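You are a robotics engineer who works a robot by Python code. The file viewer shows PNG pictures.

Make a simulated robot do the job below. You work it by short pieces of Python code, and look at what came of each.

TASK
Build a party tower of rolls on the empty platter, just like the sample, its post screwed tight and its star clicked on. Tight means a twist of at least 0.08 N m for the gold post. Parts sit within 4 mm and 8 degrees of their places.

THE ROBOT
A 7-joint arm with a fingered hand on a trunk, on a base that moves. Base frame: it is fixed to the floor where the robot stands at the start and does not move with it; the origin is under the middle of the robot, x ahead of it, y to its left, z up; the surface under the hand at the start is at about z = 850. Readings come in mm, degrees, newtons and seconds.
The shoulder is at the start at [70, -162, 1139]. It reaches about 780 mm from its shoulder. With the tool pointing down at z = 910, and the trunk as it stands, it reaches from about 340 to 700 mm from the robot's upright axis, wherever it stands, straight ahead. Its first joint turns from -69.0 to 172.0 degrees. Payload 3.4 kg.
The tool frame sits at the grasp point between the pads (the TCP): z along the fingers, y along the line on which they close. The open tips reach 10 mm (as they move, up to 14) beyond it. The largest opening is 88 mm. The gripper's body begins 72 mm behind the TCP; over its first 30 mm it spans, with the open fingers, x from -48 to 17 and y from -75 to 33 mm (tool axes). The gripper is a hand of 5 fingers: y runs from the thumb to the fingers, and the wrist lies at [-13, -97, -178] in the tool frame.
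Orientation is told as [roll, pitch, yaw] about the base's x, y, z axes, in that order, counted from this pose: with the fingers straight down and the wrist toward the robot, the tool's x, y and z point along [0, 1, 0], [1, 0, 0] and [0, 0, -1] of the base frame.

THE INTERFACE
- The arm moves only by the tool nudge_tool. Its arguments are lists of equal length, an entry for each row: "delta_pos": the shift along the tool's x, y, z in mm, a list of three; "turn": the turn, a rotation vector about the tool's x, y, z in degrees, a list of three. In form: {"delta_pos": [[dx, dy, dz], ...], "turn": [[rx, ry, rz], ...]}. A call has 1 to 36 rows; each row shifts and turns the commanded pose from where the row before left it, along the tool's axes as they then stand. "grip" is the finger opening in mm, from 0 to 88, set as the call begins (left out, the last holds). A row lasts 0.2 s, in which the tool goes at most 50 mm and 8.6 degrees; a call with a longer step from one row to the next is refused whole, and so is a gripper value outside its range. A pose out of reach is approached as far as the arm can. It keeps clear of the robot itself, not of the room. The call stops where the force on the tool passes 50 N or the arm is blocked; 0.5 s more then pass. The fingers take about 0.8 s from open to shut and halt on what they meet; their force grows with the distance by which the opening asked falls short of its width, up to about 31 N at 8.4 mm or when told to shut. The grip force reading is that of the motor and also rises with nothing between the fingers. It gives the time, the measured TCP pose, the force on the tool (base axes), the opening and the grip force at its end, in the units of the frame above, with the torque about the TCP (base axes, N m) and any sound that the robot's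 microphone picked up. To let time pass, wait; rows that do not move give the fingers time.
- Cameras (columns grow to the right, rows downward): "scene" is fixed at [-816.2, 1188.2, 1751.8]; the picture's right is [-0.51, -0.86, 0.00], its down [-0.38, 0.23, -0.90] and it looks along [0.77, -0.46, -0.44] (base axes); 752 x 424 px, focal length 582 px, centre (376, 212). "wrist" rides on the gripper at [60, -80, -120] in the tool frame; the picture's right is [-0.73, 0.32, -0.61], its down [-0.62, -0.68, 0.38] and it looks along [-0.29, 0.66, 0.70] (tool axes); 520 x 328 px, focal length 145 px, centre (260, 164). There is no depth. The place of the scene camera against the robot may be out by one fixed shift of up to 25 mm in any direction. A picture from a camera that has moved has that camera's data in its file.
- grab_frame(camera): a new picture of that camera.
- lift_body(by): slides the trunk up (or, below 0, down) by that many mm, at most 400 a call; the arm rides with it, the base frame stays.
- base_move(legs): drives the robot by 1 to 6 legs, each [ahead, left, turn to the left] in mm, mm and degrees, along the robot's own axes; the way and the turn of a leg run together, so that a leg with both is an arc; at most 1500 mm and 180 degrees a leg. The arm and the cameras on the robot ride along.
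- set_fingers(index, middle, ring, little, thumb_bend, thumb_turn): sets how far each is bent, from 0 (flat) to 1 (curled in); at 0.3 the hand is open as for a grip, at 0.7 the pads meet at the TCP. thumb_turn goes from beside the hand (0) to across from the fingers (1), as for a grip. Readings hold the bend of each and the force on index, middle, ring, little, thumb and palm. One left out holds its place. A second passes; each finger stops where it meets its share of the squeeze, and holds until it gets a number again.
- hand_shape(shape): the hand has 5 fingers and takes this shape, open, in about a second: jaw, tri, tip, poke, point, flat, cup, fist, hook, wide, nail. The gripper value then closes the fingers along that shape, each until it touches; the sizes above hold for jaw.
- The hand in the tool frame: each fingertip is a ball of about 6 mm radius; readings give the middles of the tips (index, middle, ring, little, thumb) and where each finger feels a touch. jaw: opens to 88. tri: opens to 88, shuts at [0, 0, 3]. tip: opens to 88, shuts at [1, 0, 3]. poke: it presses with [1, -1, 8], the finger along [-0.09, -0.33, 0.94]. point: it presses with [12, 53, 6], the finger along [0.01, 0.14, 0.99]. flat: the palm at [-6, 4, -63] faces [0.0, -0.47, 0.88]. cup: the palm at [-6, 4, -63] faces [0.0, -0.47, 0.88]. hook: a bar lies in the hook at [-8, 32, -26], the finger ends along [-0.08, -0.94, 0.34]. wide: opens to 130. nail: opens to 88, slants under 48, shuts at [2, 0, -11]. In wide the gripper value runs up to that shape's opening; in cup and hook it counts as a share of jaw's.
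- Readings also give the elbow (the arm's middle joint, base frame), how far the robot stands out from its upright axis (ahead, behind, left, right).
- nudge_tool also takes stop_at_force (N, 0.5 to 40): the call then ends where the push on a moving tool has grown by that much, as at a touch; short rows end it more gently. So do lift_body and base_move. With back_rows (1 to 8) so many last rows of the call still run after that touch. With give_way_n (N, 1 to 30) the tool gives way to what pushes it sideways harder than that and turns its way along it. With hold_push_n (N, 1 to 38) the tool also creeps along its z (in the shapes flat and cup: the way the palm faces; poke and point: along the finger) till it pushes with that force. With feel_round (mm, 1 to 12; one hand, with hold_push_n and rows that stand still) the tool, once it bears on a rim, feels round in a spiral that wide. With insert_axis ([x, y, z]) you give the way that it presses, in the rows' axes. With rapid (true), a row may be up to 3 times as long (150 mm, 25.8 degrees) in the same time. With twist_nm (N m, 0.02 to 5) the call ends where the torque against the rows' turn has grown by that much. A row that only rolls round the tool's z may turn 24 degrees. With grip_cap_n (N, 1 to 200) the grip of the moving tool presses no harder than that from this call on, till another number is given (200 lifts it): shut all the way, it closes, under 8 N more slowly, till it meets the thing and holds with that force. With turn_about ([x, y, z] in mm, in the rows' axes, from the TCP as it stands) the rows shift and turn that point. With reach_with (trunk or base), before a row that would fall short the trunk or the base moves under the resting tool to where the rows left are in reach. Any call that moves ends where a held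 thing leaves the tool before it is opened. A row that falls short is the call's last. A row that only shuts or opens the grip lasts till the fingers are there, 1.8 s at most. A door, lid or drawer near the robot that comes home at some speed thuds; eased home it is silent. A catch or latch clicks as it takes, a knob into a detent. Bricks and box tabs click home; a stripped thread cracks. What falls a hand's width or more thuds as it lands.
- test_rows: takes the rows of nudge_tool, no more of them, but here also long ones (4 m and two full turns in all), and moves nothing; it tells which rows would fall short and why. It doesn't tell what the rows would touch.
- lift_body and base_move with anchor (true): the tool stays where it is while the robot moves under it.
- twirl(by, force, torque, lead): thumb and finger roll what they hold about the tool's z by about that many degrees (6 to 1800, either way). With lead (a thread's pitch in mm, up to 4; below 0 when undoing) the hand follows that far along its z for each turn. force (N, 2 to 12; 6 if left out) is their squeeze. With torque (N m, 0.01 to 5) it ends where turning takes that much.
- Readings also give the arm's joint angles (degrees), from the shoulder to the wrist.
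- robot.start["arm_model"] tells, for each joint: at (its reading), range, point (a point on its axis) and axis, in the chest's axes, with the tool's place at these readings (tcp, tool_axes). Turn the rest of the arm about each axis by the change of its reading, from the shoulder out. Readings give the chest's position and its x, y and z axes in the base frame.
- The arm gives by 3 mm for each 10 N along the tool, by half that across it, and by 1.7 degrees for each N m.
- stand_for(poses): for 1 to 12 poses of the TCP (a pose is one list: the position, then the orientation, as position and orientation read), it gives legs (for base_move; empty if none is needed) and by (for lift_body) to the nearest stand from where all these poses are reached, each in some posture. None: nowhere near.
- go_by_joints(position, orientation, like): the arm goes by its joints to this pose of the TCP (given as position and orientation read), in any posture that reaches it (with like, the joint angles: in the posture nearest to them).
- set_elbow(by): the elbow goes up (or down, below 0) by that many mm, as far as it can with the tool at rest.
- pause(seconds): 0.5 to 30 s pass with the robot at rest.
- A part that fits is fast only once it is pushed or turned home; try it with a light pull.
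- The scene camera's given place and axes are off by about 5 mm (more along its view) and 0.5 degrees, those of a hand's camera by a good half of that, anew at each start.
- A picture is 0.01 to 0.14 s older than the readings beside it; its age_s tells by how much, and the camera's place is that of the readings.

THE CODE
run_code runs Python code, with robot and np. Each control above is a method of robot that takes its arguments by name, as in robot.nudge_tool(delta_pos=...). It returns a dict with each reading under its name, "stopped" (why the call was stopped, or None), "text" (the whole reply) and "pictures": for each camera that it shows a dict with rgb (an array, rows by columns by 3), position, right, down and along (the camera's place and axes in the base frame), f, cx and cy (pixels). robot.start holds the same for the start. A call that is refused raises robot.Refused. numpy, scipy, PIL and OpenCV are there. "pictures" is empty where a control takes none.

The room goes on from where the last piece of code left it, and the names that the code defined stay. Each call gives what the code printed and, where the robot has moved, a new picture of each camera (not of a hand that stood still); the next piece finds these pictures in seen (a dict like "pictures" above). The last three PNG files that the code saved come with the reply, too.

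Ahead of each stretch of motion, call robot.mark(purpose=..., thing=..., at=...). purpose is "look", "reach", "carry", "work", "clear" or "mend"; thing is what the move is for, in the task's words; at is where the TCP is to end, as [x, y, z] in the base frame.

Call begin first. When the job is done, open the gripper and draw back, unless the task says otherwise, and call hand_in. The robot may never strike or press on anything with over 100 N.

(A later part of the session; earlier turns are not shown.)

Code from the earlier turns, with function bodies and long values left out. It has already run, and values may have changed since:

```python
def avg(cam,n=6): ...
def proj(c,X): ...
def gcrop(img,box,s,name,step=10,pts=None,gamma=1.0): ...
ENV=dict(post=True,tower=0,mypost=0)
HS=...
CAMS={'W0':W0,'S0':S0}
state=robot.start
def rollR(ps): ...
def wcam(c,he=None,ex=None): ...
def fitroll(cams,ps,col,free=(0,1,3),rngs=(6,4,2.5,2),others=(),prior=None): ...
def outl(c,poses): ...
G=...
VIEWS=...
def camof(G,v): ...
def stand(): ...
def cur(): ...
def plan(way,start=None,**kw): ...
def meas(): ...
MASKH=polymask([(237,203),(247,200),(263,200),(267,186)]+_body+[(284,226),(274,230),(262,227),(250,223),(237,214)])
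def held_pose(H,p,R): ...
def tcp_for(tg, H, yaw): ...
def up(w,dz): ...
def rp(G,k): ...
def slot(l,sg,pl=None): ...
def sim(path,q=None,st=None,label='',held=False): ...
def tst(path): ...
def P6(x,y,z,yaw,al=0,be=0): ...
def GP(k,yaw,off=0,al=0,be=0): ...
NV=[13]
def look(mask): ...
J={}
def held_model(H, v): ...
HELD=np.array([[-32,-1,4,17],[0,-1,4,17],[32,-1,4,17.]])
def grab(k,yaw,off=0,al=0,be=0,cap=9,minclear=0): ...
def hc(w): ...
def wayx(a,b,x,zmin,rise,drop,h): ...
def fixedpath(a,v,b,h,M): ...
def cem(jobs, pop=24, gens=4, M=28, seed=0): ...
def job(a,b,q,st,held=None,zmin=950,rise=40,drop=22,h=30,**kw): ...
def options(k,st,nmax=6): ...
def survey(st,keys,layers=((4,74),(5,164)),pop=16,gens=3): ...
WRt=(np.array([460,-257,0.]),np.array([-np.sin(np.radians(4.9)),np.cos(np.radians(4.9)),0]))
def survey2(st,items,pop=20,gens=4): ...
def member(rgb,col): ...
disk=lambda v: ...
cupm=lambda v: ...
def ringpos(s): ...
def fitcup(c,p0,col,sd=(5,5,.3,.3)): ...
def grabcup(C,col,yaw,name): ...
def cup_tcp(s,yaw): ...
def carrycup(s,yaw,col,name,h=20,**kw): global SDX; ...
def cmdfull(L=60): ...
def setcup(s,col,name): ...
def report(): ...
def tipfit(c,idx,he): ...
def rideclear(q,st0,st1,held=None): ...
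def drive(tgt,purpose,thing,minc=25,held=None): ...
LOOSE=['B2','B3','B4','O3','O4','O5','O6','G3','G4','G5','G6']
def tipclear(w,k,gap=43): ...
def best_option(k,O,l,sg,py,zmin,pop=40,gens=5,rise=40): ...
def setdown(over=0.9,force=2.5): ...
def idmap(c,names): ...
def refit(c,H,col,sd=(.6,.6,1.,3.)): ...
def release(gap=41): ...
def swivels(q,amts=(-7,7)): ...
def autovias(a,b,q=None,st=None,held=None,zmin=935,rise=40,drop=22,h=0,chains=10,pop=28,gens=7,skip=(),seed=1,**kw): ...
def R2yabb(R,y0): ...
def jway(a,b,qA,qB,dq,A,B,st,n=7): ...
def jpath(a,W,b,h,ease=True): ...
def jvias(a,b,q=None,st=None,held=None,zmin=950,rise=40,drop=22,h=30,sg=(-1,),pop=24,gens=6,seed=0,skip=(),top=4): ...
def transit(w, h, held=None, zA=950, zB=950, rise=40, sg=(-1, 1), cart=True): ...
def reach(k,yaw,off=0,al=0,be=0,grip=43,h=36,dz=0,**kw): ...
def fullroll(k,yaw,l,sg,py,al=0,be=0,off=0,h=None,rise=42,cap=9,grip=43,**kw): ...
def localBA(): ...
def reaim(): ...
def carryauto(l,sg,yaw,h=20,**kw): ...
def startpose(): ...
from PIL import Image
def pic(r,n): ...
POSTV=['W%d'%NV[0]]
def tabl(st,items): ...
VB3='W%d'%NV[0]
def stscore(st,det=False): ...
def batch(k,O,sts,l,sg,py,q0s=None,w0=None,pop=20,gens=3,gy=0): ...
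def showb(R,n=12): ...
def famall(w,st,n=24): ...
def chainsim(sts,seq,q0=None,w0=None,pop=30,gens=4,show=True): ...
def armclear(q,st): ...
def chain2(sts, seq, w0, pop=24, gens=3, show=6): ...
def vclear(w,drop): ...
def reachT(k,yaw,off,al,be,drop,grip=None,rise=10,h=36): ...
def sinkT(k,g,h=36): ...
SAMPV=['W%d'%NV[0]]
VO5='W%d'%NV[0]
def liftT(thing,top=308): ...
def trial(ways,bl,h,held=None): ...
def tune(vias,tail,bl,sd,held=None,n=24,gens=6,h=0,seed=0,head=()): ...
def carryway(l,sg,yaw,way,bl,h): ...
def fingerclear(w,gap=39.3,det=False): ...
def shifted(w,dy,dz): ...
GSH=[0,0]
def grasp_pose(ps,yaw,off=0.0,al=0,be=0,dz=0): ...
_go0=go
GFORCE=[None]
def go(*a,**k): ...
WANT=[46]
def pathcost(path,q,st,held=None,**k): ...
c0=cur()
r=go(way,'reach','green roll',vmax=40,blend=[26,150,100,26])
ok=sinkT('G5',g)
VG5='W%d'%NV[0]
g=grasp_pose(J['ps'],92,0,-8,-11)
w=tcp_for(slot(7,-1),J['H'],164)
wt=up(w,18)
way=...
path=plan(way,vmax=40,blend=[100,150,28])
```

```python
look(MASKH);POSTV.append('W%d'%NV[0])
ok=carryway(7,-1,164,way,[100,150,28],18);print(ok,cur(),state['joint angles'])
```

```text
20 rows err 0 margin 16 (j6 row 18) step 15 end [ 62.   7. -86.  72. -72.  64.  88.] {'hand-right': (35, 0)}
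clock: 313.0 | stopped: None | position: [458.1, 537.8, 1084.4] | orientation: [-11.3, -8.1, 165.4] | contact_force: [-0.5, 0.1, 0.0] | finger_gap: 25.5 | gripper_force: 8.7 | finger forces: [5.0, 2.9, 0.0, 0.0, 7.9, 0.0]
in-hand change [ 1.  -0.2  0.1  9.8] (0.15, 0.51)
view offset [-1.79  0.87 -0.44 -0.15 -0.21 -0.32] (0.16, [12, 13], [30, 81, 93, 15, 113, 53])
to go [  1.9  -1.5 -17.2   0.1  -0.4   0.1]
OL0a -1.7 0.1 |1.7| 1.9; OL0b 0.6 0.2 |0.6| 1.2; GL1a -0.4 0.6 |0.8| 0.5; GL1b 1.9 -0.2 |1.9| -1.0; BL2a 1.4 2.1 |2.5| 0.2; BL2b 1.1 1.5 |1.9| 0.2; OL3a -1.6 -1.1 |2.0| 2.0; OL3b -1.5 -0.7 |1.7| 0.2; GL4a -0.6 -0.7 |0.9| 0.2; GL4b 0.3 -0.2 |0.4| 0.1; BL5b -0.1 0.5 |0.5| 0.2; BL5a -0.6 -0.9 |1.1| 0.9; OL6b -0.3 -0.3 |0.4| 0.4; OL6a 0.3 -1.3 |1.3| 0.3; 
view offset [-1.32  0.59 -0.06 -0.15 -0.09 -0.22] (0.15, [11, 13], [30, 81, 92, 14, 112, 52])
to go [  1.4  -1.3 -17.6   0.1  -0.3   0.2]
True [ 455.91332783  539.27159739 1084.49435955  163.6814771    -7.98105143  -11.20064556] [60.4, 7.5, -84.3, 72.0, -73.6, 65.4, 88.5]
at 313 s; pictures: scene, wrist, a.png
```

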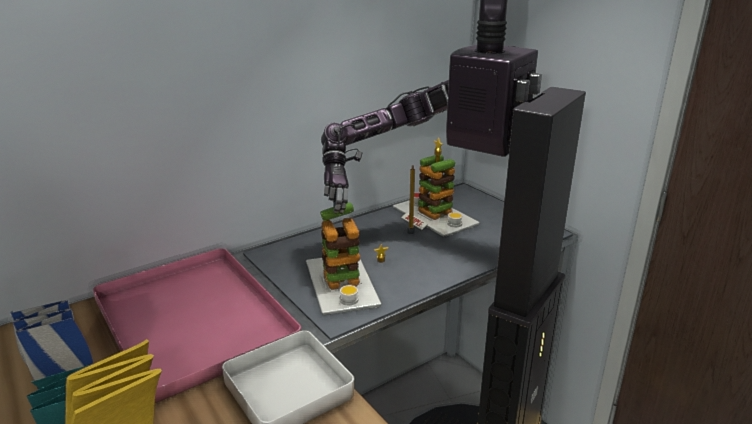

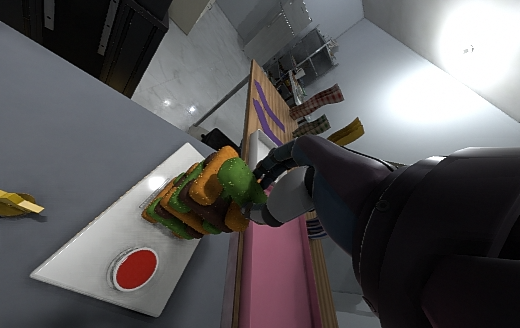

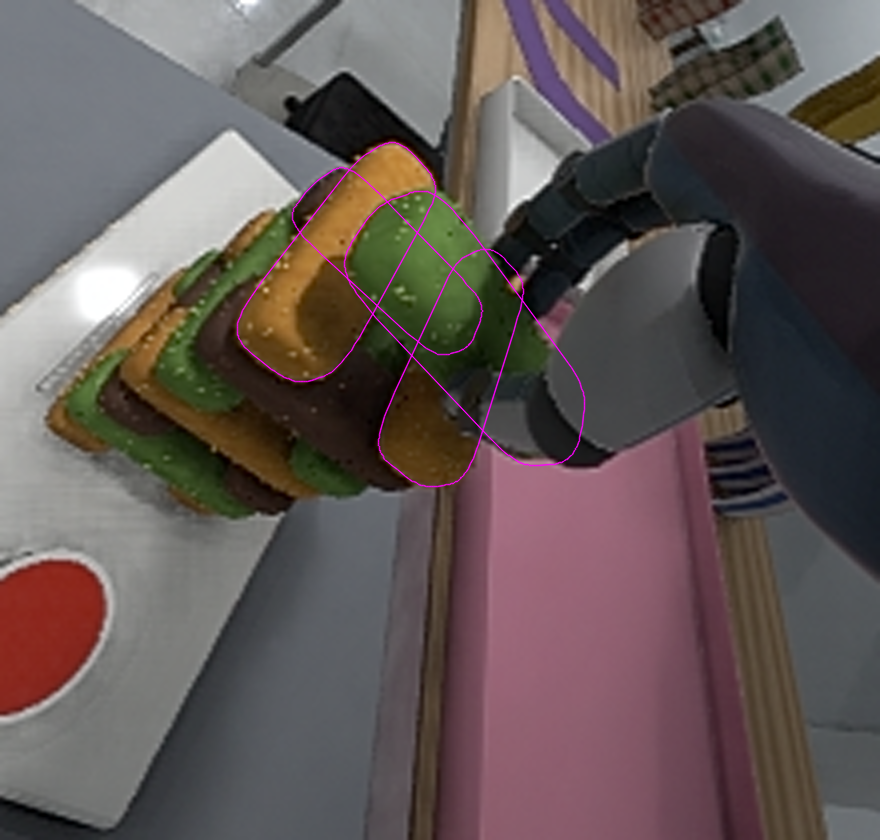

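```python
c=CAMS['W%d'%NV[0]];hp=held_pose(J['H2'],*meas());print(hp,J['H2'],J['H'],J['w'],J.get('v'))
sa=avg('scene',6);gcrop(sa['rgb'],(300,180,380,260),11,'b.png')
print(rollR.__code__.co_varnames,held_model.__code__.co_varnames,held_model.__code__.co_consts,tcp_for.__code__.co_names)
```

```text
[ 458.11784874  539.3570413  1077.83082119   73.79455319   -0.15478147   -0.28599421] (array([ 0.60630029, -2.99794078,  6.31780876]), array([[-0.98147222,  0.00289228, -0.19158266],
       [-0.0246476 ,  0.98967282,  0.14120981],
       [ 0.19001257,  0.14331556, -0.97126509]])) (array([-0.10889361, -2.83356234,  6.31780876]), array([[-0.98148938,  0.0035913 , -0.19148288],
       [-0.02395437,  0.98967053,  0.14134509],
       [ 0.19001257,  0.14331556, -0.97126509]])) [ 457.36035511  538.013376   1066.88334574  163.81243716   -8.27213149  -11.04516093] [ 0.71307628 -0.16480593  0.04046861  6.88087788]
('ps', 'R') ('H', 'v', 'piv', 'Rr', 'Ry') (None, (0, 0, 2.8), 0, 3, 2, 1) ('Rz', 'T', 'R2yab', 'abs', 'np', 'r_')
at 313 s; pictures: b.png
```

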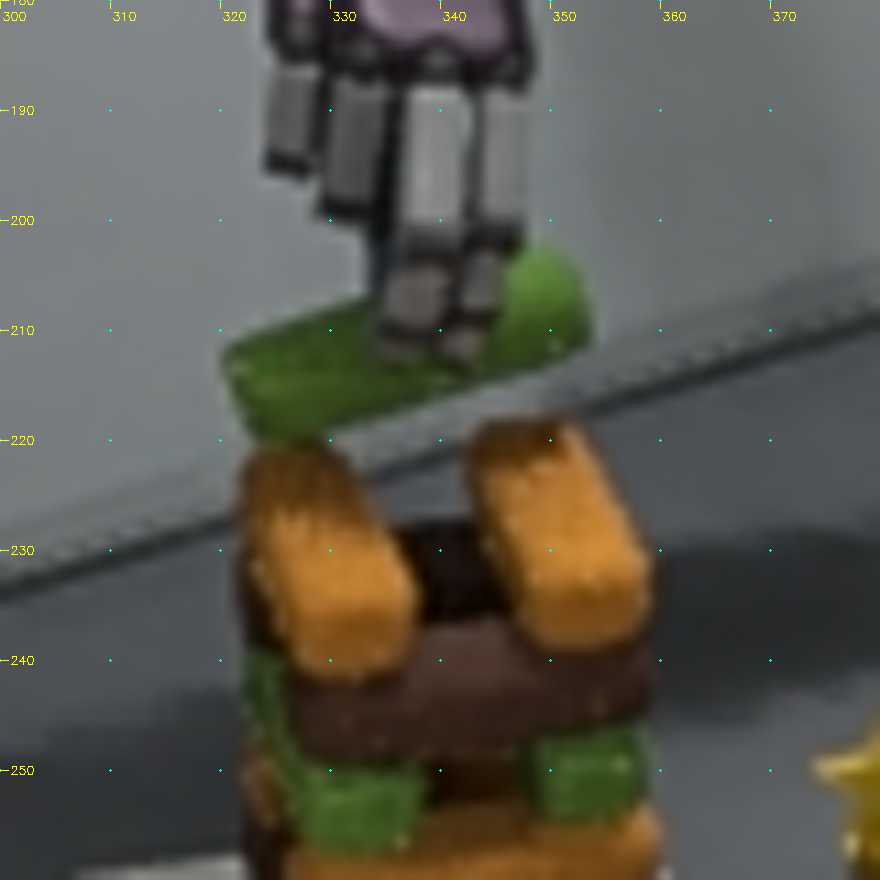

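```python
def scam(n=8):
    c=dict(camof(G,'S1'));a=avg('scene',n);c['rgb']=a['rgb']
    for k in('F',):
        if k in a: c[k]=a[k]
    c['mask']=None if 'mask' not in c else np.zeros_like(c['mask']) if c['mask'] is not None else None
    return c
c1=camof(G,'S1');print({k:(v.shape if hasattr(v,'shape') else v) for k,v in c1.items()});print(sa.keys())
cw=camof(G,'W%d'%NV[0]) if 'W%d'%NV[0] in VIEWS else None;print(cw is None)
H2,info=None,None
out=refit(wcam(c),J['H'],'G',sd=(1.5,1.5,1.0,12.0));print(out)
```

```text
{'position': (3,), 'right': (3,), 'down': (3,), 'along': (3,), 'f': 582.5, 'cx': 376.0, 'cy': 212.0, 'age_s': 0.014, 'rgb': (424, 752, 3), 'F': (424, 752, 3)}
dict_keys(['position', 'right', 'down', 'along', 'f', 'cx', 'cy', 'age_s', 'rgb'])
False
(array([ 0.97246872,  1.37206258, -0.38864191, 10.90564229]), (0.17, 0.52))
at 313 s; pictures: none, as the robot has not moved
```

```python
def scam(n=8):
    c=dict(camof(G,'S1'));fr=[pic(robot.grab_frame(camera='scene'),'scene')['rgb'].astype(float) for i in range(n)];m=np.mean(fr,0)
    c['rgb']=m.round().astype(np.uint8);c['F']=m if c1['F'].max()>2 else m/255.;return c
print(c1['F'].max(),c1['F'].dtype,np.abs(c1['F']-c1['rgb']).max())
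sc_=scam()
Hh=held_model(J['H'],np.array([.9,0,0,10.3]));hp=held_pose(Hh,*meas());print(hp.round(2))
others=[rp(G,'OL6a'),rp(G,'OL6b')]
for k in('OL6a','OL6b','BL5a'): print(k,rp(G,k).round(1),fitroll([sc_],rp(G,k),k[0],free=(0,1),rngs=(3,2)))
res_=fitroll([cw,sc_],hp,'G',free=(0,1,2,3,4),rngs=(3,2,2));print(res_)
ps=res_[0]
gcrop(sc_['rgb'],(300,180,380,260),11,'b.png',pts=outl(sc_,[ps]+others))
gcrop(cw['rgb'],(190,130,300,240),8,'a.png',pts=outl(cw,[ps]+others))
```

```text
255.0 float32 0.0
[ 457.76  538.6  1077.89   75.23   10.04   -0.42]
OL6a [ 439.9  572.8 1035.1  -15.7] (array([ 434.90677433,  575.08921298, 1035.145612  ,  -15.68698394]), (0.23, [0.97]))
OL6b [ 423.2  517.8 1035.1  -15.6] (array([ 419.61396755,  519.01162878, 1035.145612  ,  -15.61948945]), (0.12, [0.98]))
BL5a [ 403.   553.3 1010.1   74.9] (array([ 399.9680938 ,  554.31489854, 1010.08364063,   74.88700181]), (0.29, [0.48]))
(array([ 458.57606629,  538.20029898, 1074.77858671,   71.99833989,   13.07812169,   -0.42049587]), (0.11, [0.06, 0.86]))
at 313 s; pictures: b.png, a.png
```

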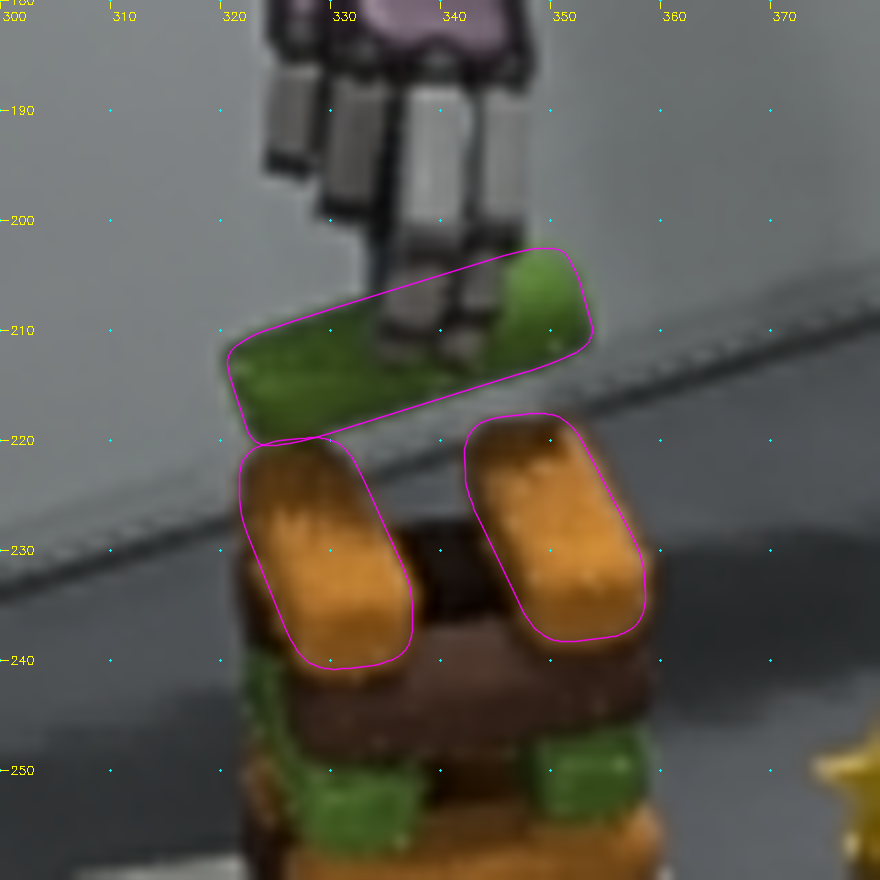

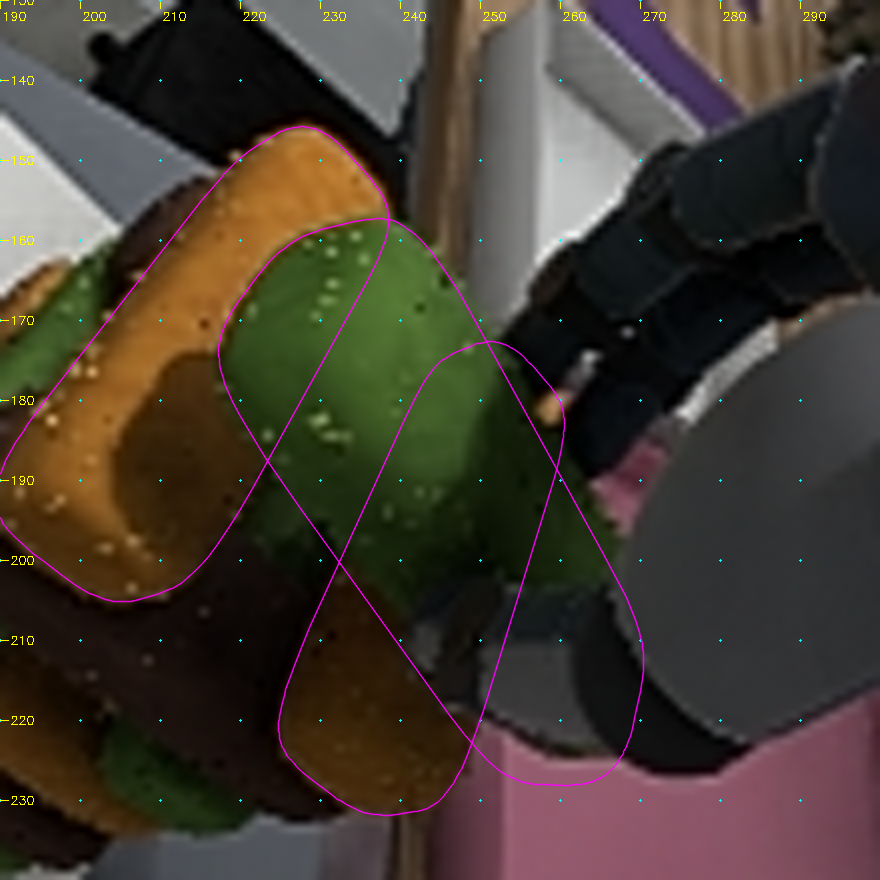

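```python
c=CAMS['W%d'%NV[0]]
v,inf=refit(c,Hh,'G',sd=(1.0,1.0,1.0,4.0));print(v,inf)
Hh2=held_model(Hh,v);print(Hh2[0],held_pose(Hh2,*meas()).round(2))
w=tcp_for(slot(7,-1),Hh2,164);print(w,cur())
path=plan([up(w,10),up(w,-.9)],vmax=5,blend=4);sim(path);print(tst(path))
```

```text
[ 0.30526628 -0.5978792  -0.16611593  1.04869113] (0.11, 0.48)
[ 1.76313183 -3.43639245  6.08794956] [ 458.24  538.11 1077.77   75.53   11.06   -0.45]
[ 456.92790232  538.06171009 1066.93222069  161.83958255   -8.84932166  -22.23787175] [ 455.91332783  539.27159739 1084.49435955  163.6814771    -7.98105143  -11.20064556]
 6 rows err 0 margin 18 (j6 row 0) step 4 end [ 55.  13. -83.  79. -78.  56.  82.] {'hand-tower': (32, 5)}
every row is in reach
at 313 s; pictures: scene, wrist
```

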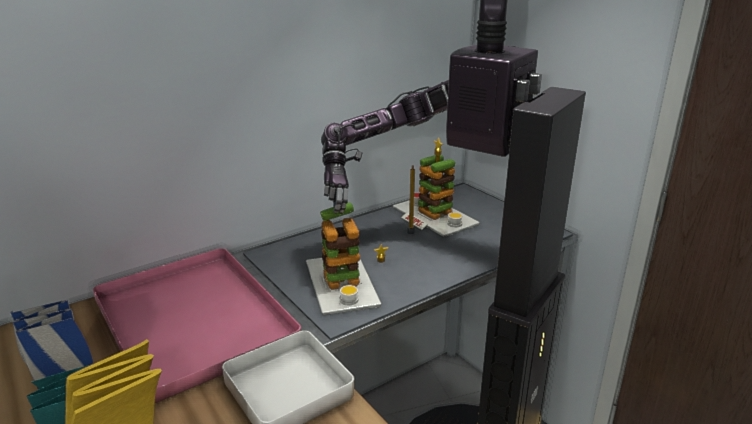

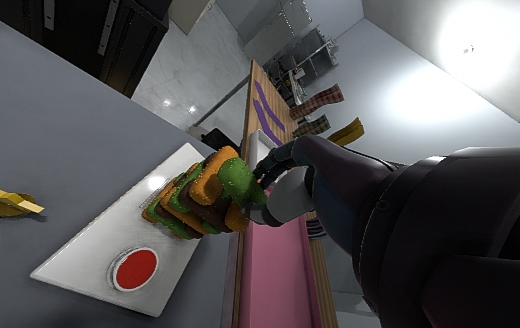

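```python
J['H']=Hh2;J['H2']=Hh2;J['w']=w
ok=setdown();print(ok,J['e'],state['fingertips'],state.get('touch'))
sc_=scam(4);gcrop(sc_['rgb'],(300,180,380,260),11,'a.png',pts=outl(sc_,[np.r_[slot(7,-1)]]+others))
```

```text
5 rows err 0 margin 21 (j6 row 0) step 5 end [ 55.  13. -83.  79. -78.  56.  82.] {'hand-tower': (32, 4)}
clock: 314.3 | stopped: None | position: [457.0, 535.6, 1066.5] | orientation: [-22.2, -8.4, 165.3] | contact_force: [0.7, -0.2, 1.0] | finger_gap: 25.5 | gripper_force: 8.9 | finger forces: [5.1, 4.0, 0.0, 0.0, 8.3, 0.1]
view offset [-0.81  0.7   1.46 -0.15 -0.18 -0.22] (0.17, [24, 10], [33, 93, 73, 28, 119, 57])
at set-down: error xyz, yaw, pitch [-1.1 -0.7  1.1 -0.3 -0.6] (0.16, 0.58) dz tcp 187.3
True [-1.06973719 -0.6648348   1.09959462 -0.32519032 -0.60513095] [[7.4, 18.9, 3.5], [-7.7, 16.7, 3.1], [-21.8, -4.1, -54.6], [-30.6, -5.1, -60.1], [-0.2, -19.1, 2.9]] [[7.0, 15.2, 1.0], [-6.4, 13.1, 5.4], None, None, [0.2, -15.4, 2.4]]
at 314 s; pictures: scene, wrist, b.png, a.png
```

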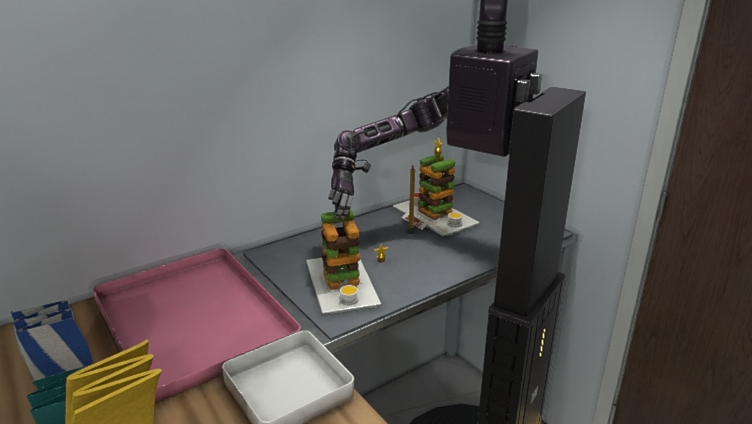

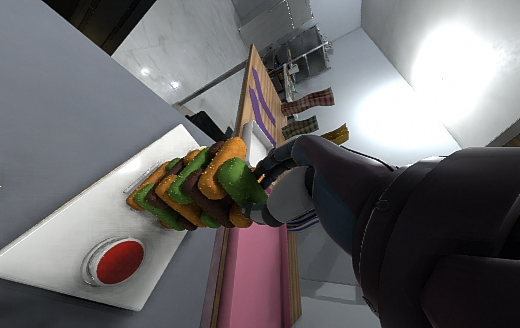

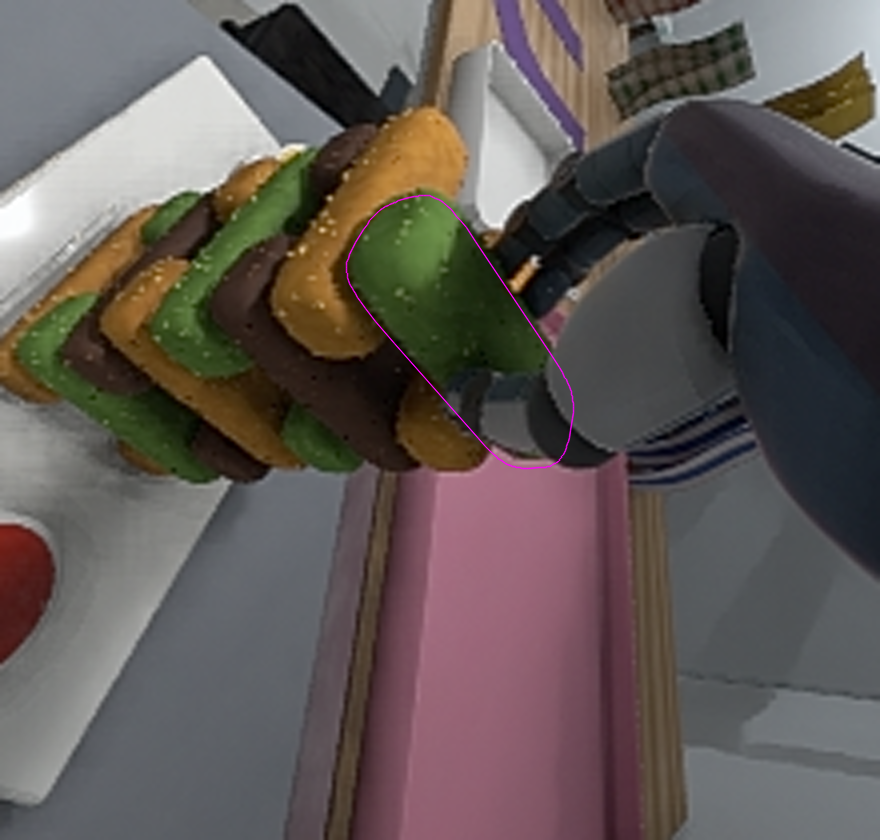

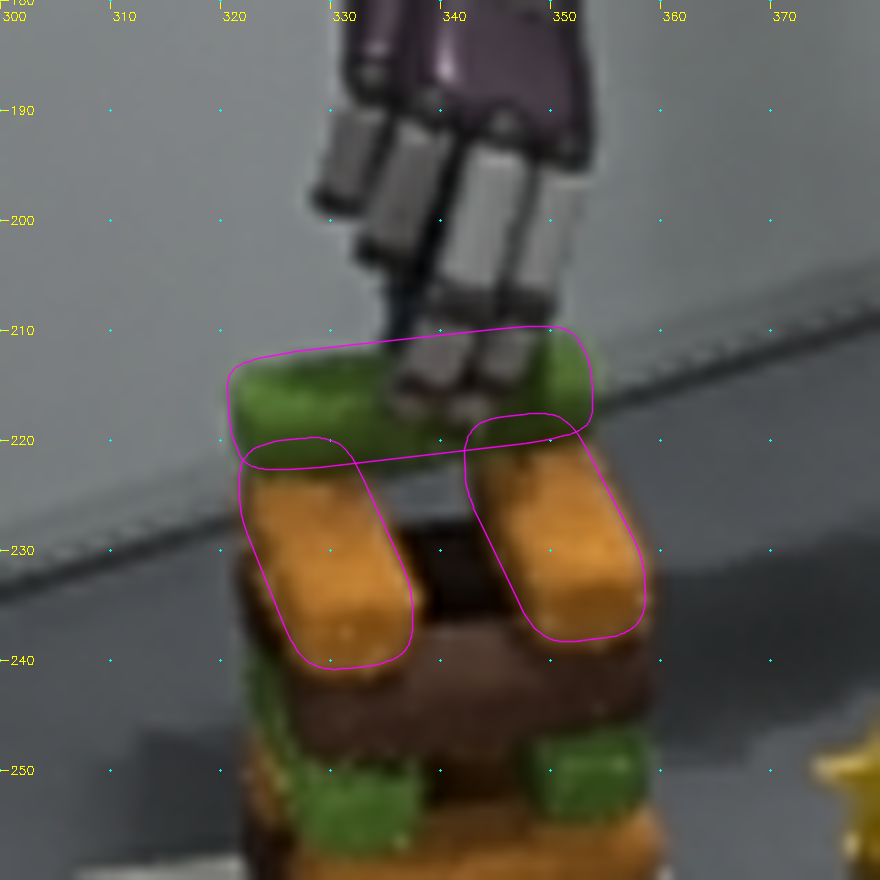

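```python
release(40);print(state['fingertips'],state.get('touch'),cur(),state['joint angles'])
print(WRt,rp(G,'G6'))
for al,be in((0,-12),(-5,-14),(-5,0),(0,0),(-3,-8)):
    g=GP('G6',-71,0,al,be);print(al,be,g.round(1),int(hc(g)))
print(HS.round(0).tolist())
```

```text
clock: 315.7 | stopped: None | position: [455.7, 535.4, 1066.6] | orientation: [-22.1, -8.3, 165.3] | contact_force: [-0.7, -0.7, 0.1] | finger_gap: 40.4 | gripper_force: 0.1 | finger forces: [0.0, 0.0, 0.0, 0.0, 0.1, 0.0]
view offset [ 0.29  1.42  0.48 -0.06 -0.14 -0.26] (0.17, [24, 12], [33, 94, 86, 26, 112, 33])
released: error [-1.1 -0.1] yaw -0.4 (0.15, 0.57)
[[6.9, 25.8, 3.4], [-7.3, 26.6, 3.0], [-20.5, -4.8, -48.1], [-30.8, -6.6, -52.3], [0.7, -26.7, 2.7]] None [ 455.80061207  537.18007787 1066.3841896   162.01297731   -8.68545052  -21.85098997] [54.9, 13.0, -82.9, 78.8, -77.4, 55.7, 82.0]
(array([ 460., -257.,    0.]), array([-0.08541692,  0.9963453 ,  0.        ])) [ 466.39887718 -202.3799799   873.12430646   19.15784114]
0 -12 [ 467.5 -203.3  876.8  -70.8    0.   -12. ] 13
-5 -14 [ 467.6 -202.9  876.9  -70.8   -5.   -14. ] 16
-5 0 [ 466.7 -203.2  877.   -70.8   -5.     0. ] 14
0 0 [ 466.8 -203.5  876.9  -70.8    0.     0. ] 12
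-3 -8 [ 467.2 -203.1  876.9  -70.8   -3.    -8. ] 14
[[-13.0, -97.0, -178.0, 42.0], [-13.0, -65.0, -135.0, 36.0], [-13.0, -42.0, -105.0, 32.0], [-2.0, -15.0, -75.0, 22.0], [-28.0, -15.0, -75.0, 22.0], [2.0, 12.0, -55.0, 17.0], [-30.0, 12.0, -55.0, 17.0], [60.0, -80.0, -120.0, 22.0], [0.0, -38.0, -45.0, 12.0], [5.0, 28.0, -25.0, 11.0], [-9.0, 28.0, -25.0, 11.0]]
at 316 s; pictures: scene, wrist
```

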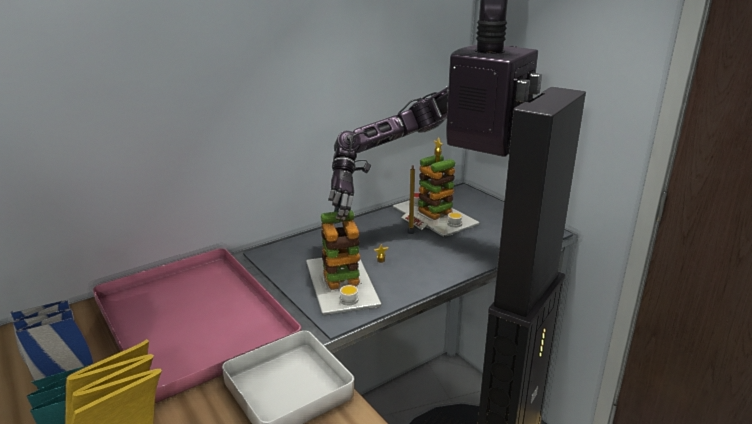

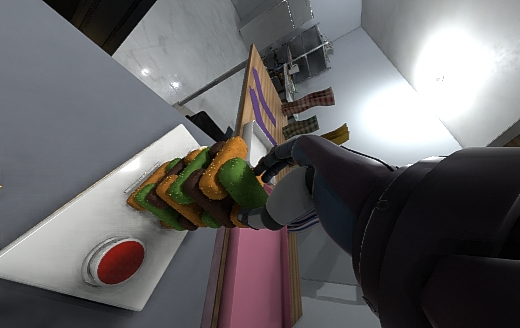

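```python
ims=[]
for nm in[VB3,SAMPV[0],VO5]:
    cc=wcam(CAMS[nm],G['he']) if False else wcam(CAMS[nm])
    A=np.array([[x,-257+(x-460)*0.0857,z] for z in(860.7,) for x in np.arange(380,860,4)]);B=np.array([[x,-257+(x-460)*0.0857,z] for x in(420,470,520,600) for z in np.arange(860.7,900,3)])
    uv=np.array([proj(cc,X) for X in np.r_[A,B]]).reshape(-1,2)
    im=Image.fromarray((255*(cc['rgb'][150:328,0:330]/255.)**.6).astype(np.uint8)).resize((990,534),Image.LANCZOS)
    from PIL import ImageDraw
    d=ImageDraw.Draw(im)
    for u,v_ in uv: d.ellipse([(u+.5)*3-1,(v_+.5-150)*3-1,(u+.5)*3+1,(v_+.5-150)*3+1],fill=(255,0,255))
    for u,v_ in np.array(outl(cc,[rp(G,'G6')]),dtype=object)[0] if False else []: pass
    ims.append(np.array(im))
Image.fromarray(np.vstack(ims[:2])).save('a.png')
for nm in[VB3,SAMPV[0]]:
    cc=wcam(CAMS[nm]);print(nm,fitroll([cc],rp(G,'G6'),'G',rngs=(8,5,3,2)))
```

```text
W77 (array([ 465.23782423, -201.8944286 ,  873.12430646,   19.49482632]), (0.16, [0.6]))
W83 (array([ 465.59961809, -202.49422852,  873.12430646,   20.05516103]), (0.13, [0.32]))
at 316 s; pictures: a.png
```

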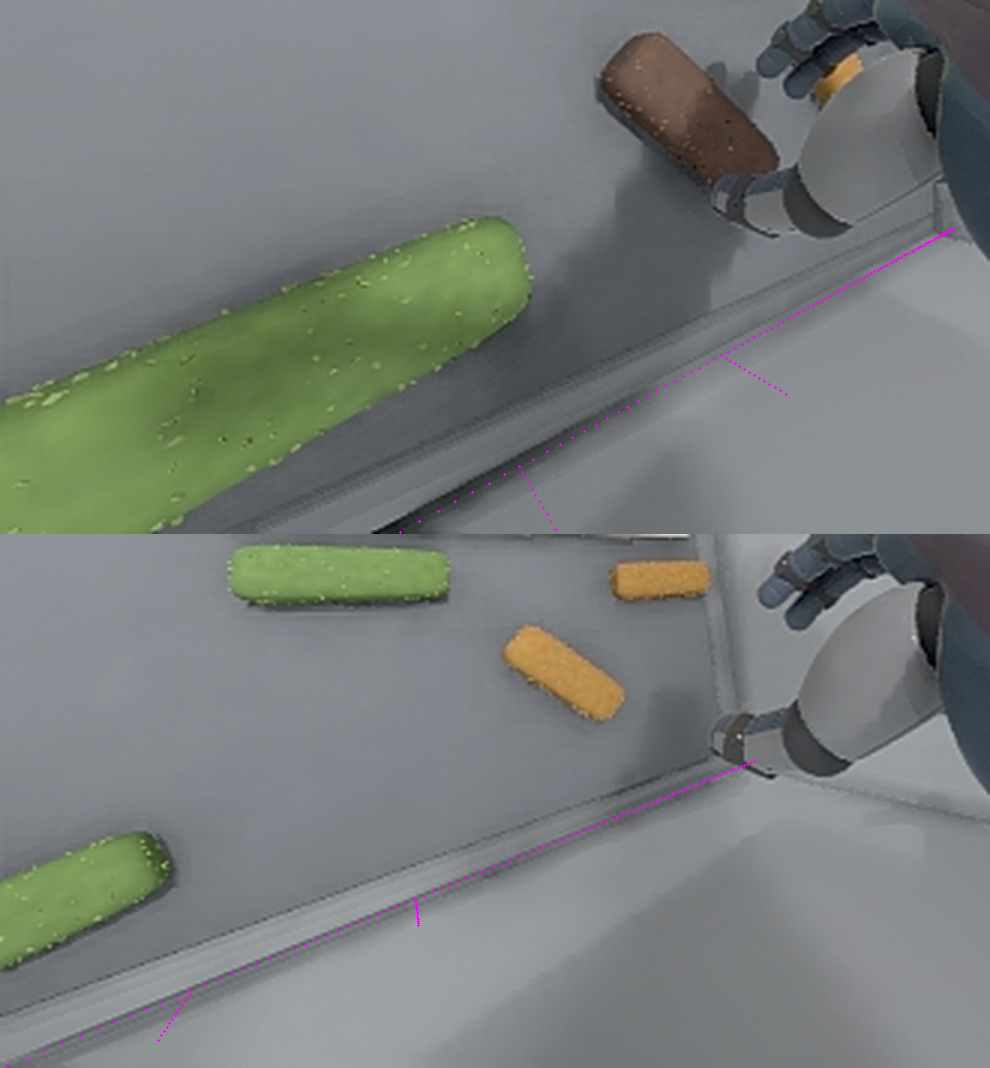

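```python
G['rG6'][:2]=[465.4,-202.2];G['rG6'][-1]=19.6;print(G['rG6'],rp(G,'G6'))
c0=cur();best=[]
for o in[(-4,-12),(-4,-18)]:
  for drop in(70,130):
    g=GP('G6',-71,0,*o);tgt=up(g,drop+36)
    try:
        way,bl=transit(tgt,36,zA=1110,zB=1000,rise=46)
        print(o,drop,np.array(way).round(0).tolist(),bl);path=plan(way,vmax=40,blend=bl);sim(path);best.append((o,drop,way,bl))
    except Exception as e: print(repr(e))
```

```text
[ 465.4 -202.2   19.6] [ 465.4        -202.2         873.12430646   19.6       ]
transit joint score 35.2 pen 0.9 robust 0.9 [  19.   82. -102.   96. -157.   58.  -20.] [(35, 'j'), (35, 'c'), (36, 'c'), (36, 'c'), (49, 'j')]
(-4, -12) 70 [[456.0, 537.0, 1112.0, 162.0, -9.0, -22.0], [421.0, 436.0, 1052.0, 168.0, -15.0, -27.0], [385.0, 335.0, 1010.0, 176.0, -15.0, -33.0], [351.0, 235.0, 985.0, 188.0, -10.0, -36.0], [329.0, 138.0, 971.0, 204.0, -2.0, -36.0], [325.0, 42.0, 966.0, 224.0, 4.0, -31.0], [345.0, -51.0, 968.0, 244.0, 6.0, -24.0], [393.0, -136.0, 980.0, 266.0, 3.0, -17.0], [466.0, -203.0, 1005.0, 290.0, -4.0, -12.0], [466.0, -203.0, 983.0, 290.0, -4.0, -12.0]] [24, 200, 200, 200, 200, 200, 200, 200, 24]
 26 rows err 0 margin 7 (j5 row 25) step 7 end [  21.   88. -101.  104. -157.   60.  -22.] {'hand-right': (16, 24), 'hand-tower': (25, 0)}
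transit joint score 33.0 pen 0.6 robust 0.7 [  38.   93. -116.  109. -156.   62.  -25.] [(33, 'j'), (33, 'j'), (36, 'c'), (36, 'c'), (38, 'c'), (40, 'j')]
(-4, -12) 130 [[456.0, 537.0, 1112.0, 162.0, -9.0, -22.0], [455.0, 434.0, 1094.0, 169.0, -7.0, -19.0], [456.0, 336.0, 1073.0, 176.0, -1.0, -16.0], [456.0, 242.0, 1052.0, 185.0, 6.0, -12.0], [456.0, 152.0, 1037.0, 196.0, 11.0, -7.0], [457.0, 65.0, 1029.0, 210.0, 14.0, -1.0], [460.0, -22.0, 1029.0, 231.0, 12.0, 4.0], [464.0, -110.0, 1040.0, 258.0, 4.0, 2.0], [466.0, -203.0, 1065.0, 290.0, -4.0, -12.0], [466.0, -203.0, 1043.0, 290.0, -4.0, -12.0]] [24, 200, 200, 200, 200, 200, 200, 200, 24]
 26 rows err 0 margin 7 (j6 row 16) step 8 end [  39.  100. -112.  115. -155.   64.  -30.] {'hand-right': (16, 24), 'hand-tower': (25, 0)}
transit joint score 35.4 pen 0.5 robust 0.5 [  13.   81.  -91.   94. -150.   61.  -32.] [(35, 'j'), (36, 'c'), (36, 'c'), (37, 'c'), (48, 'j')]
(-4, -18) 70 [[456.0, 537.0, 1112.0, 162.0, -9.0, -22.0], [416.0, 439.0, 1054.0, 163.0, -20.0, -28.0], [379.0, 335.0, 1013.0, 166.0, -22.0, -35.0], [345.0, 229.0, 988.0, 177.0, -15.0, -39.0], [320.0, 125.0, 977.0, 195.0, -6.0, -38.0], [314.0, 25.0, 976.0, 216.0, 2.0, -34.0], [334.0, -68.0, 981.0, 239.0, 4.0, -27.0], [385.0, -147.0, 990.0, 264.0, 2.0, -22.0], [467.0, -203.0, 1005.0, 290.0, -4.0, -18.0], [467.0, -203.0, 983.0, 290.0, -4.0, -18.0]] [24, 200, 200, 200, 200, 200, 200, 200, 24]
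 28 rows err 0 margin 14 (j5 row 27) step 7 end [  14.   87.  -91.  102. -150.   64.  -32.] {'hand-right': (17, 26), 'hand-post': (34, 7), 'hand-tower': (25, 0)}
transit joint score 31.4 pen 0.0 robust 0.2 [  38.   92. -113.  107. -149.   65.  -34.] [(31, 'j'), (32, 'j'), (37, 'c'), (38, 'c'), (38, 'c'), (41, 'j')]
(-4, -18) 130 [[456.0, 537.0, 1112.0, 162.0, -9.0, -22.0], [449.0, 426.0, 1084.0, 173.0, -6.0, -18.0], [441.0, 323.0, 1064.0, 183.0, -4.0, -16.0], [433.0, 232.0, 1052.0, 194.0, -2.0, -15.0], [430.0, 151.0, 1042.0, 207.0, 2.0, -16.0], [432.0, 75.0, 1035.0, 223.0, 7.0, -15.0], [441.0, -5.0, 1032.0, 242.0, 9.0, -12.0], [454.0, -97.0, 1039.0, 264.0, 6.0, -11.0], [467.0, -203.0, 1065.0, 290.0, -4.0, -18.0], [467.0, -203.0, 1043.0, 290.0, -4.0, -18.0]] [24, 200, 200, 200, 200, 200, 200, 200, 24]
 24 rows err 0 margin 6 (j6 row 14) step 8 end [  39.   98. -110.  113. -148.   68.  -38.] {'hand-right': (17, 22), 'hand-tower': (25, 0)}
at 316 s; pictures: scene, wrist
```

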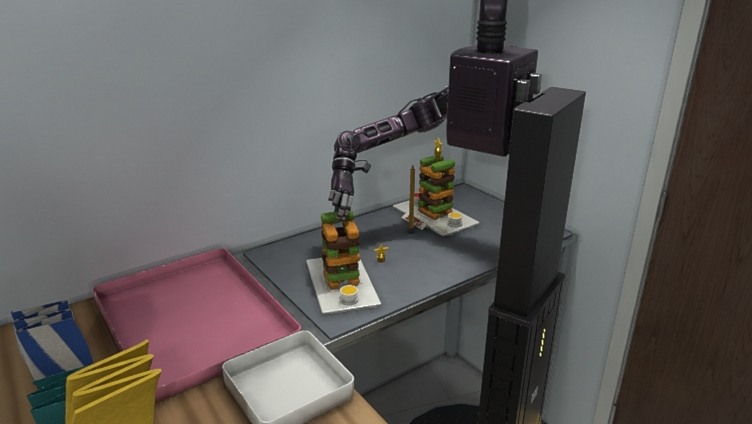

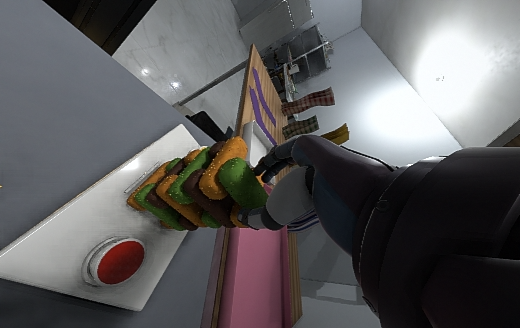

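```python
o,drop,way,bl=best[3];way=[np.array(x,float) for x in way]
way[-1][1]+=8;way[-2][1]+=12
g=GP('G6',-71,0,*o)
r=go(way,'reach','green roll',vmax=40,blend=bl)
assert not r['stopped']
print(cur(),state['joint angles'])
```

```text
24 rows err 0 margin 6 (j6 row 14) step 8 end [  39.   98. -109.  115. -148.   69.  -38.] {'hand-right': (25, 23), 'hand-tower': (25, 0)}
clock: 321.8 | stopped: None | position: [467.9, -195.5, 1041.5] | orientation: [-17.8, -3.5, -69.3] | contact_force: [-0.5, -0.2, -0.4] | finger_gap: 40.4 | gripper_force: 0.0 | finger forces: [0.1, 0.0, 0.0, 0.0, 0.0, 0.1]
[ 467.9        -195.5        1041.5         289.57711546   -3.67550009  -17.76569168] [40.4, 98.0, -110.0, 115.0, -147.9, 69.7, -37.9]
at 322 s; pictures: scene, wrist
```

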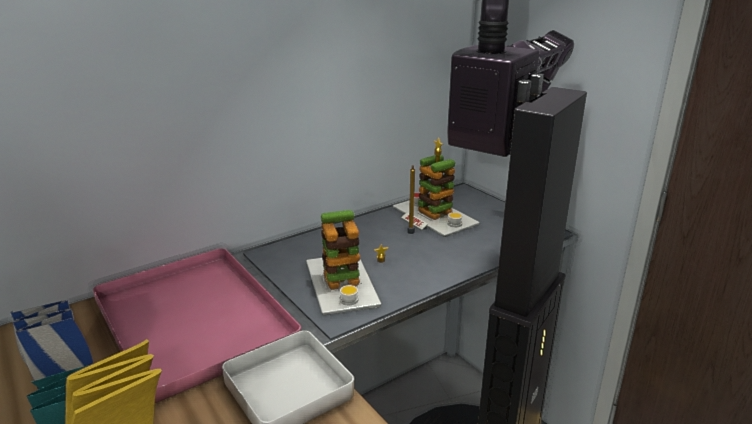

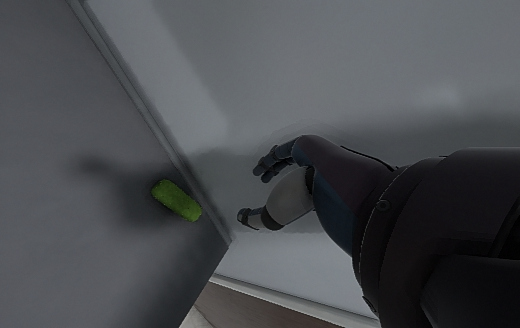

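```python
ok=sinkT('G6',g);print(ok,cur(),stand(),state['joint angles'])
g=grasp_pose(J['ps'],289,0,-4,-18);print(g,hc(g))
path=plan([up(g,24),g],vmax=14,blend=6);sim(path);print(np.array(path).round(1))
```

```text
sink 129 {'right': 23} [ 467. -196.  915.  290.   -4.  -18.]
clock: 323.9 | stopped: None | position: [467.8, -195.3, 914.0] | orientation: [-17.9, -3.5, -69.2] | contact_force: [0.0, 0.5, -0.3] | finger_gap: 40.4 | gripper_force: 0.1 | finger forces: [0.0, 0.1, 0.1, 0.1, 0.1, 0.0]
G6 seen [ 465.7 -201.   873.1   19.6] (0.12, [0.75]) shift [0.3 1.2 0.  0. ]
True [ 467.52045252 -194.66802415  914.36927102  289.71818259   -3.67447967  -17.8844075 ] (161.4, 239.5, np.float64(25.06846793841635), 176.60000000000014) [39.6, 98.1, -109.2, 115.2, -147.9, 69.7, -37.9]
[ 467.14616428 -201.52132019  876.80912848  289.6245433    -4.          -18.        ] 18.27429952109987
 5 rows err 0 margin 12 (j6 row 0) step 2 end [  38.   91. -112.  107. -149.   66.  -33.] {'hand-right': (18, 1)}
[[ 467.4 -197.5  908.8  289.7   -3.8  -17.9]
 [ 467.2 -201.3  898.4  289.6   -4.   -18. ]
 [ 467.1 -201.5  887.3  289.6   -4.   -18. ]
 [ 467.1 -201.5  880.3  289.6   -4.   -18. ]
 [ 467.1 -201.5  876.8  289.6   -4.   -18. ]]
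at 324 s; pictures: scene, wrist, a.png
```

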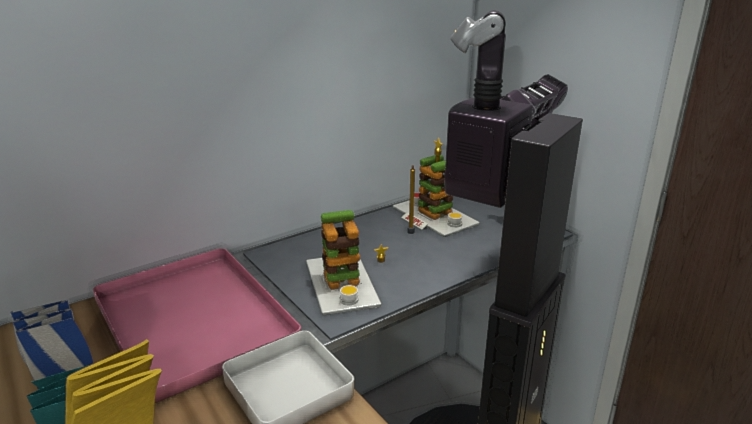

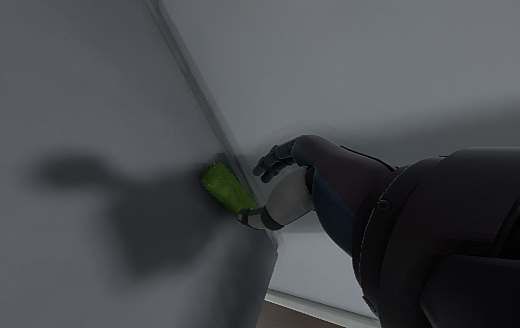

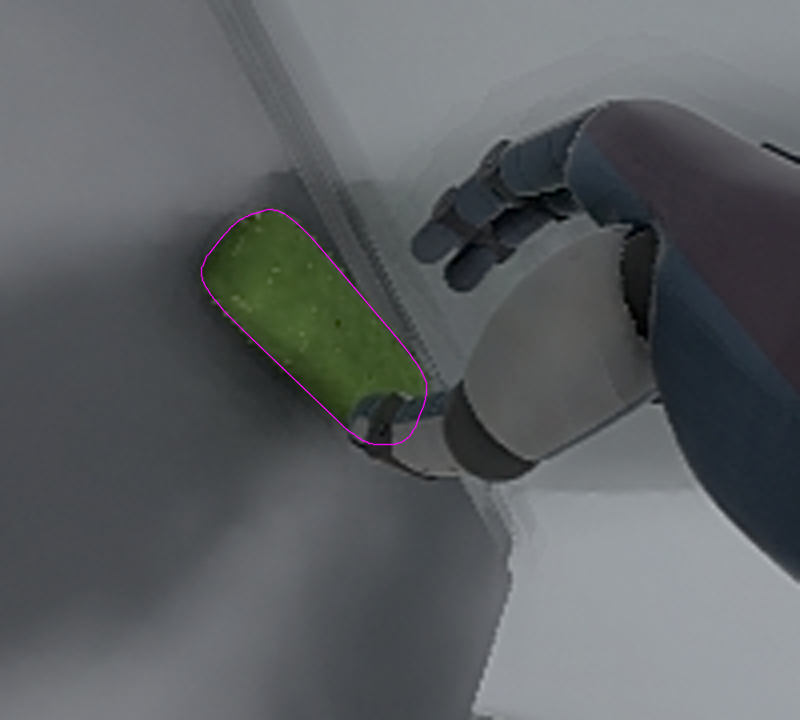

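```python
GVIA=[None]
def go(way,*a,**k):
    if GFORCE[0] and k.get('force') is None: k['force']=GFORCE[0]
    if GVIA[0]: way=[up(way[0],GVIA[0])]+list(way);k['blend']=6
    return _go0(way,*a,**k)
GFORCE[0]=3.0;GVIA[0]=26
try:
    grab('G6',289,0,-4,-18,cap=9)
finally: GFORCE[0]=None;GVIA[0]=None
LOOSE.remove('G6');print(cur(),state['joint angles'],state.get('touch'))
liftT('green roll')
```

```text
5 rows err 0 margin 12 (j6 row 0) step 2 end [  38.   91. -112.  107. -149.   66.  -33.] {'hand-right': (18, 1)}
clock: 325.8 | stopped: None | position: [468.0, -202.5, 877.9] | orientation: [-18.0, -3.7, -69.2] | contact_force: [-0.6, 0.1, 0.7] | finger_gap: 40.4 | gripper_force: 0.1 | finger forces: [0.0, 0.0, 0.1, 0.1, 0.0, 0.0]
clock: 327.0 | stopped: None | position: [467.8, -202.1, 877.6] | orientation: [-17.9, -3.5, -69.2] | contact_force: [0.2, -0.1, 0.7] | finger_gap: 27.6 | gripper_force: 9.3 | finger forces: [3.0, 3.5, 0.0, 0.0, 6.7, 0.0]
in hand [-1.  -1.6  3.8] yaw off 0.0 [-0.6 -0.2 -0.   0. ] (0.09, 0.55)
[ 467.56011268 -201.60207512  876.66849574  289.65954507   -3.75029137  -17.8770415 ] [37.1, 91.4, -111.7, 107.4, -149.0, 65.4, -33.6] [[8.3, 15.0, 2.7], [-8.3, 14.6, 2.0], None, None, [0.1, -16.2, 3.3]]
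lift 131 {'right': 17} [ 469. -202. 1009.  290.   -4.  -18.]
clock: 329.1 | stopped: None | position: [467.6, -202.8, 1006.9] | orientation: [-18.1, -3.5, -69.2] | contact_force: [-0.6, 0.4, -0.1] | finger_gap: 27.0 | gripper_force: 9.0 | finger forces: [3.4, 4.2, 0.1, 0.1, 7.6, 0.0]
at 329 s; pictures: scene, wrist, c.png
```

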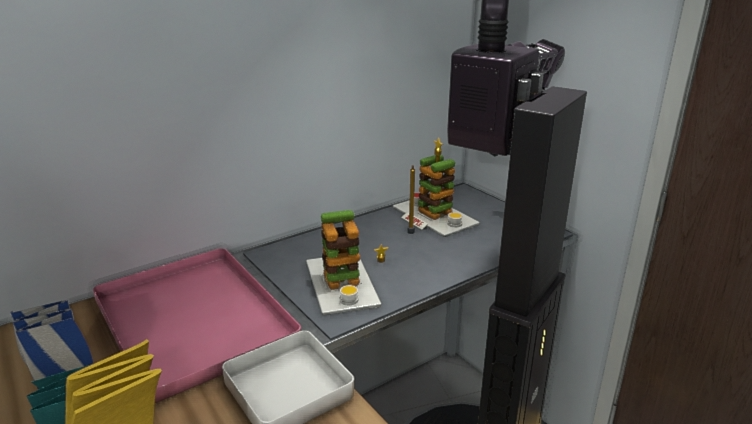

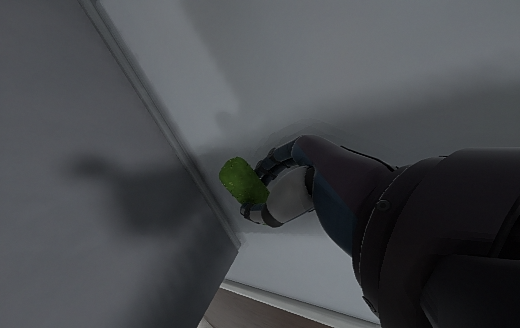

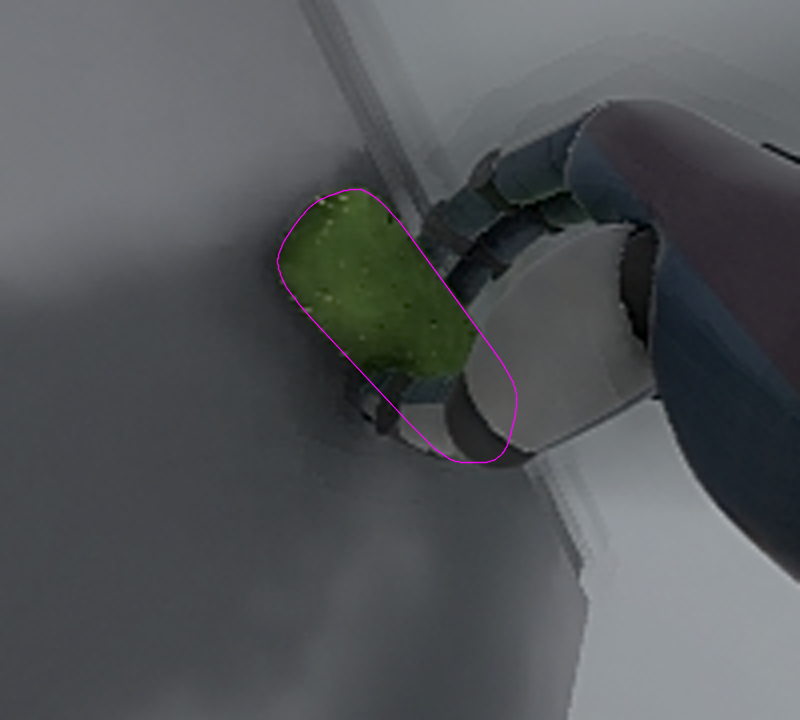

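```python
w=tcp_for(slot(7,1),J['H'],164);wt=up(w,30);print(w,cur(),ENV)
way=tune([P6(445,-20,1035,245,6,-12),P6(425,260,1085,192,-2,-15)],[up(wt,26),wt],[150,200,26],[15,30,15,8,5,5],held=HELD,h=30,n=16,gens=5)
print(np.array(way).round(0));path=plan(way,vmax=40,blend=[150,200,26]);sim(path,held=True);print(tst(path));print(np.array(path).round(0)[-9:])
```

```text
[ 401.69519276  552.47564443 1063.57923633  163.96805174   -3.76509577  -17.87402671] [ 467.6        -202.8        1006.9         289.6568867    -3.68172272  -18.06507357] {'post': True, 'tower': np.float64(1072.6427980772419), 'mypost': 0}
len 26.1 pen 32.0 min margin 11 [ 55.   6. -87.  83. -89.  55.  99.] {'right': 22, 'tower': -31} arm 56
[[ 403.  -92.  999.  227.    3.  -16.]
 [ 410.  253. 1110.  178.   -3.  -14.]
 [ 402.  552. 1120.  164.   -4.  -18.]
 [ 402.  552. 1094.  164.   -4.  -18.]]
 27 rows err 0 margin 11 (j6 row 12) step 9 end [ 58.   7. -86.  87. -89.  56. 103.] {'hand-right': (22, 0), 'hand-tower': (35, 26)}
every row is in reach
[[ 408.  318. 1109.  176.   -3.  -15.]
 [ 407.  357. 1112.  173.   -3.  -15.]
 [ 406.  395. 1115.  171.   -3.  -16.]
 [ 405.  434. 1116.  169.   -4.  -16.]
 [ 404.  473. 1117.  168.   -4.  -17.]
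 [ 403.  512. 1118.  166.   -4.  -17.]
 [ 402.  542. 1117.  164.   -4.  -18.]
 [ 402.  552. 1103.  164.   -4.  -18.]
 [ 402.  552. 1094.  164.   -4.  -18.]]
at 329 s; pictures: scene, wrist
```

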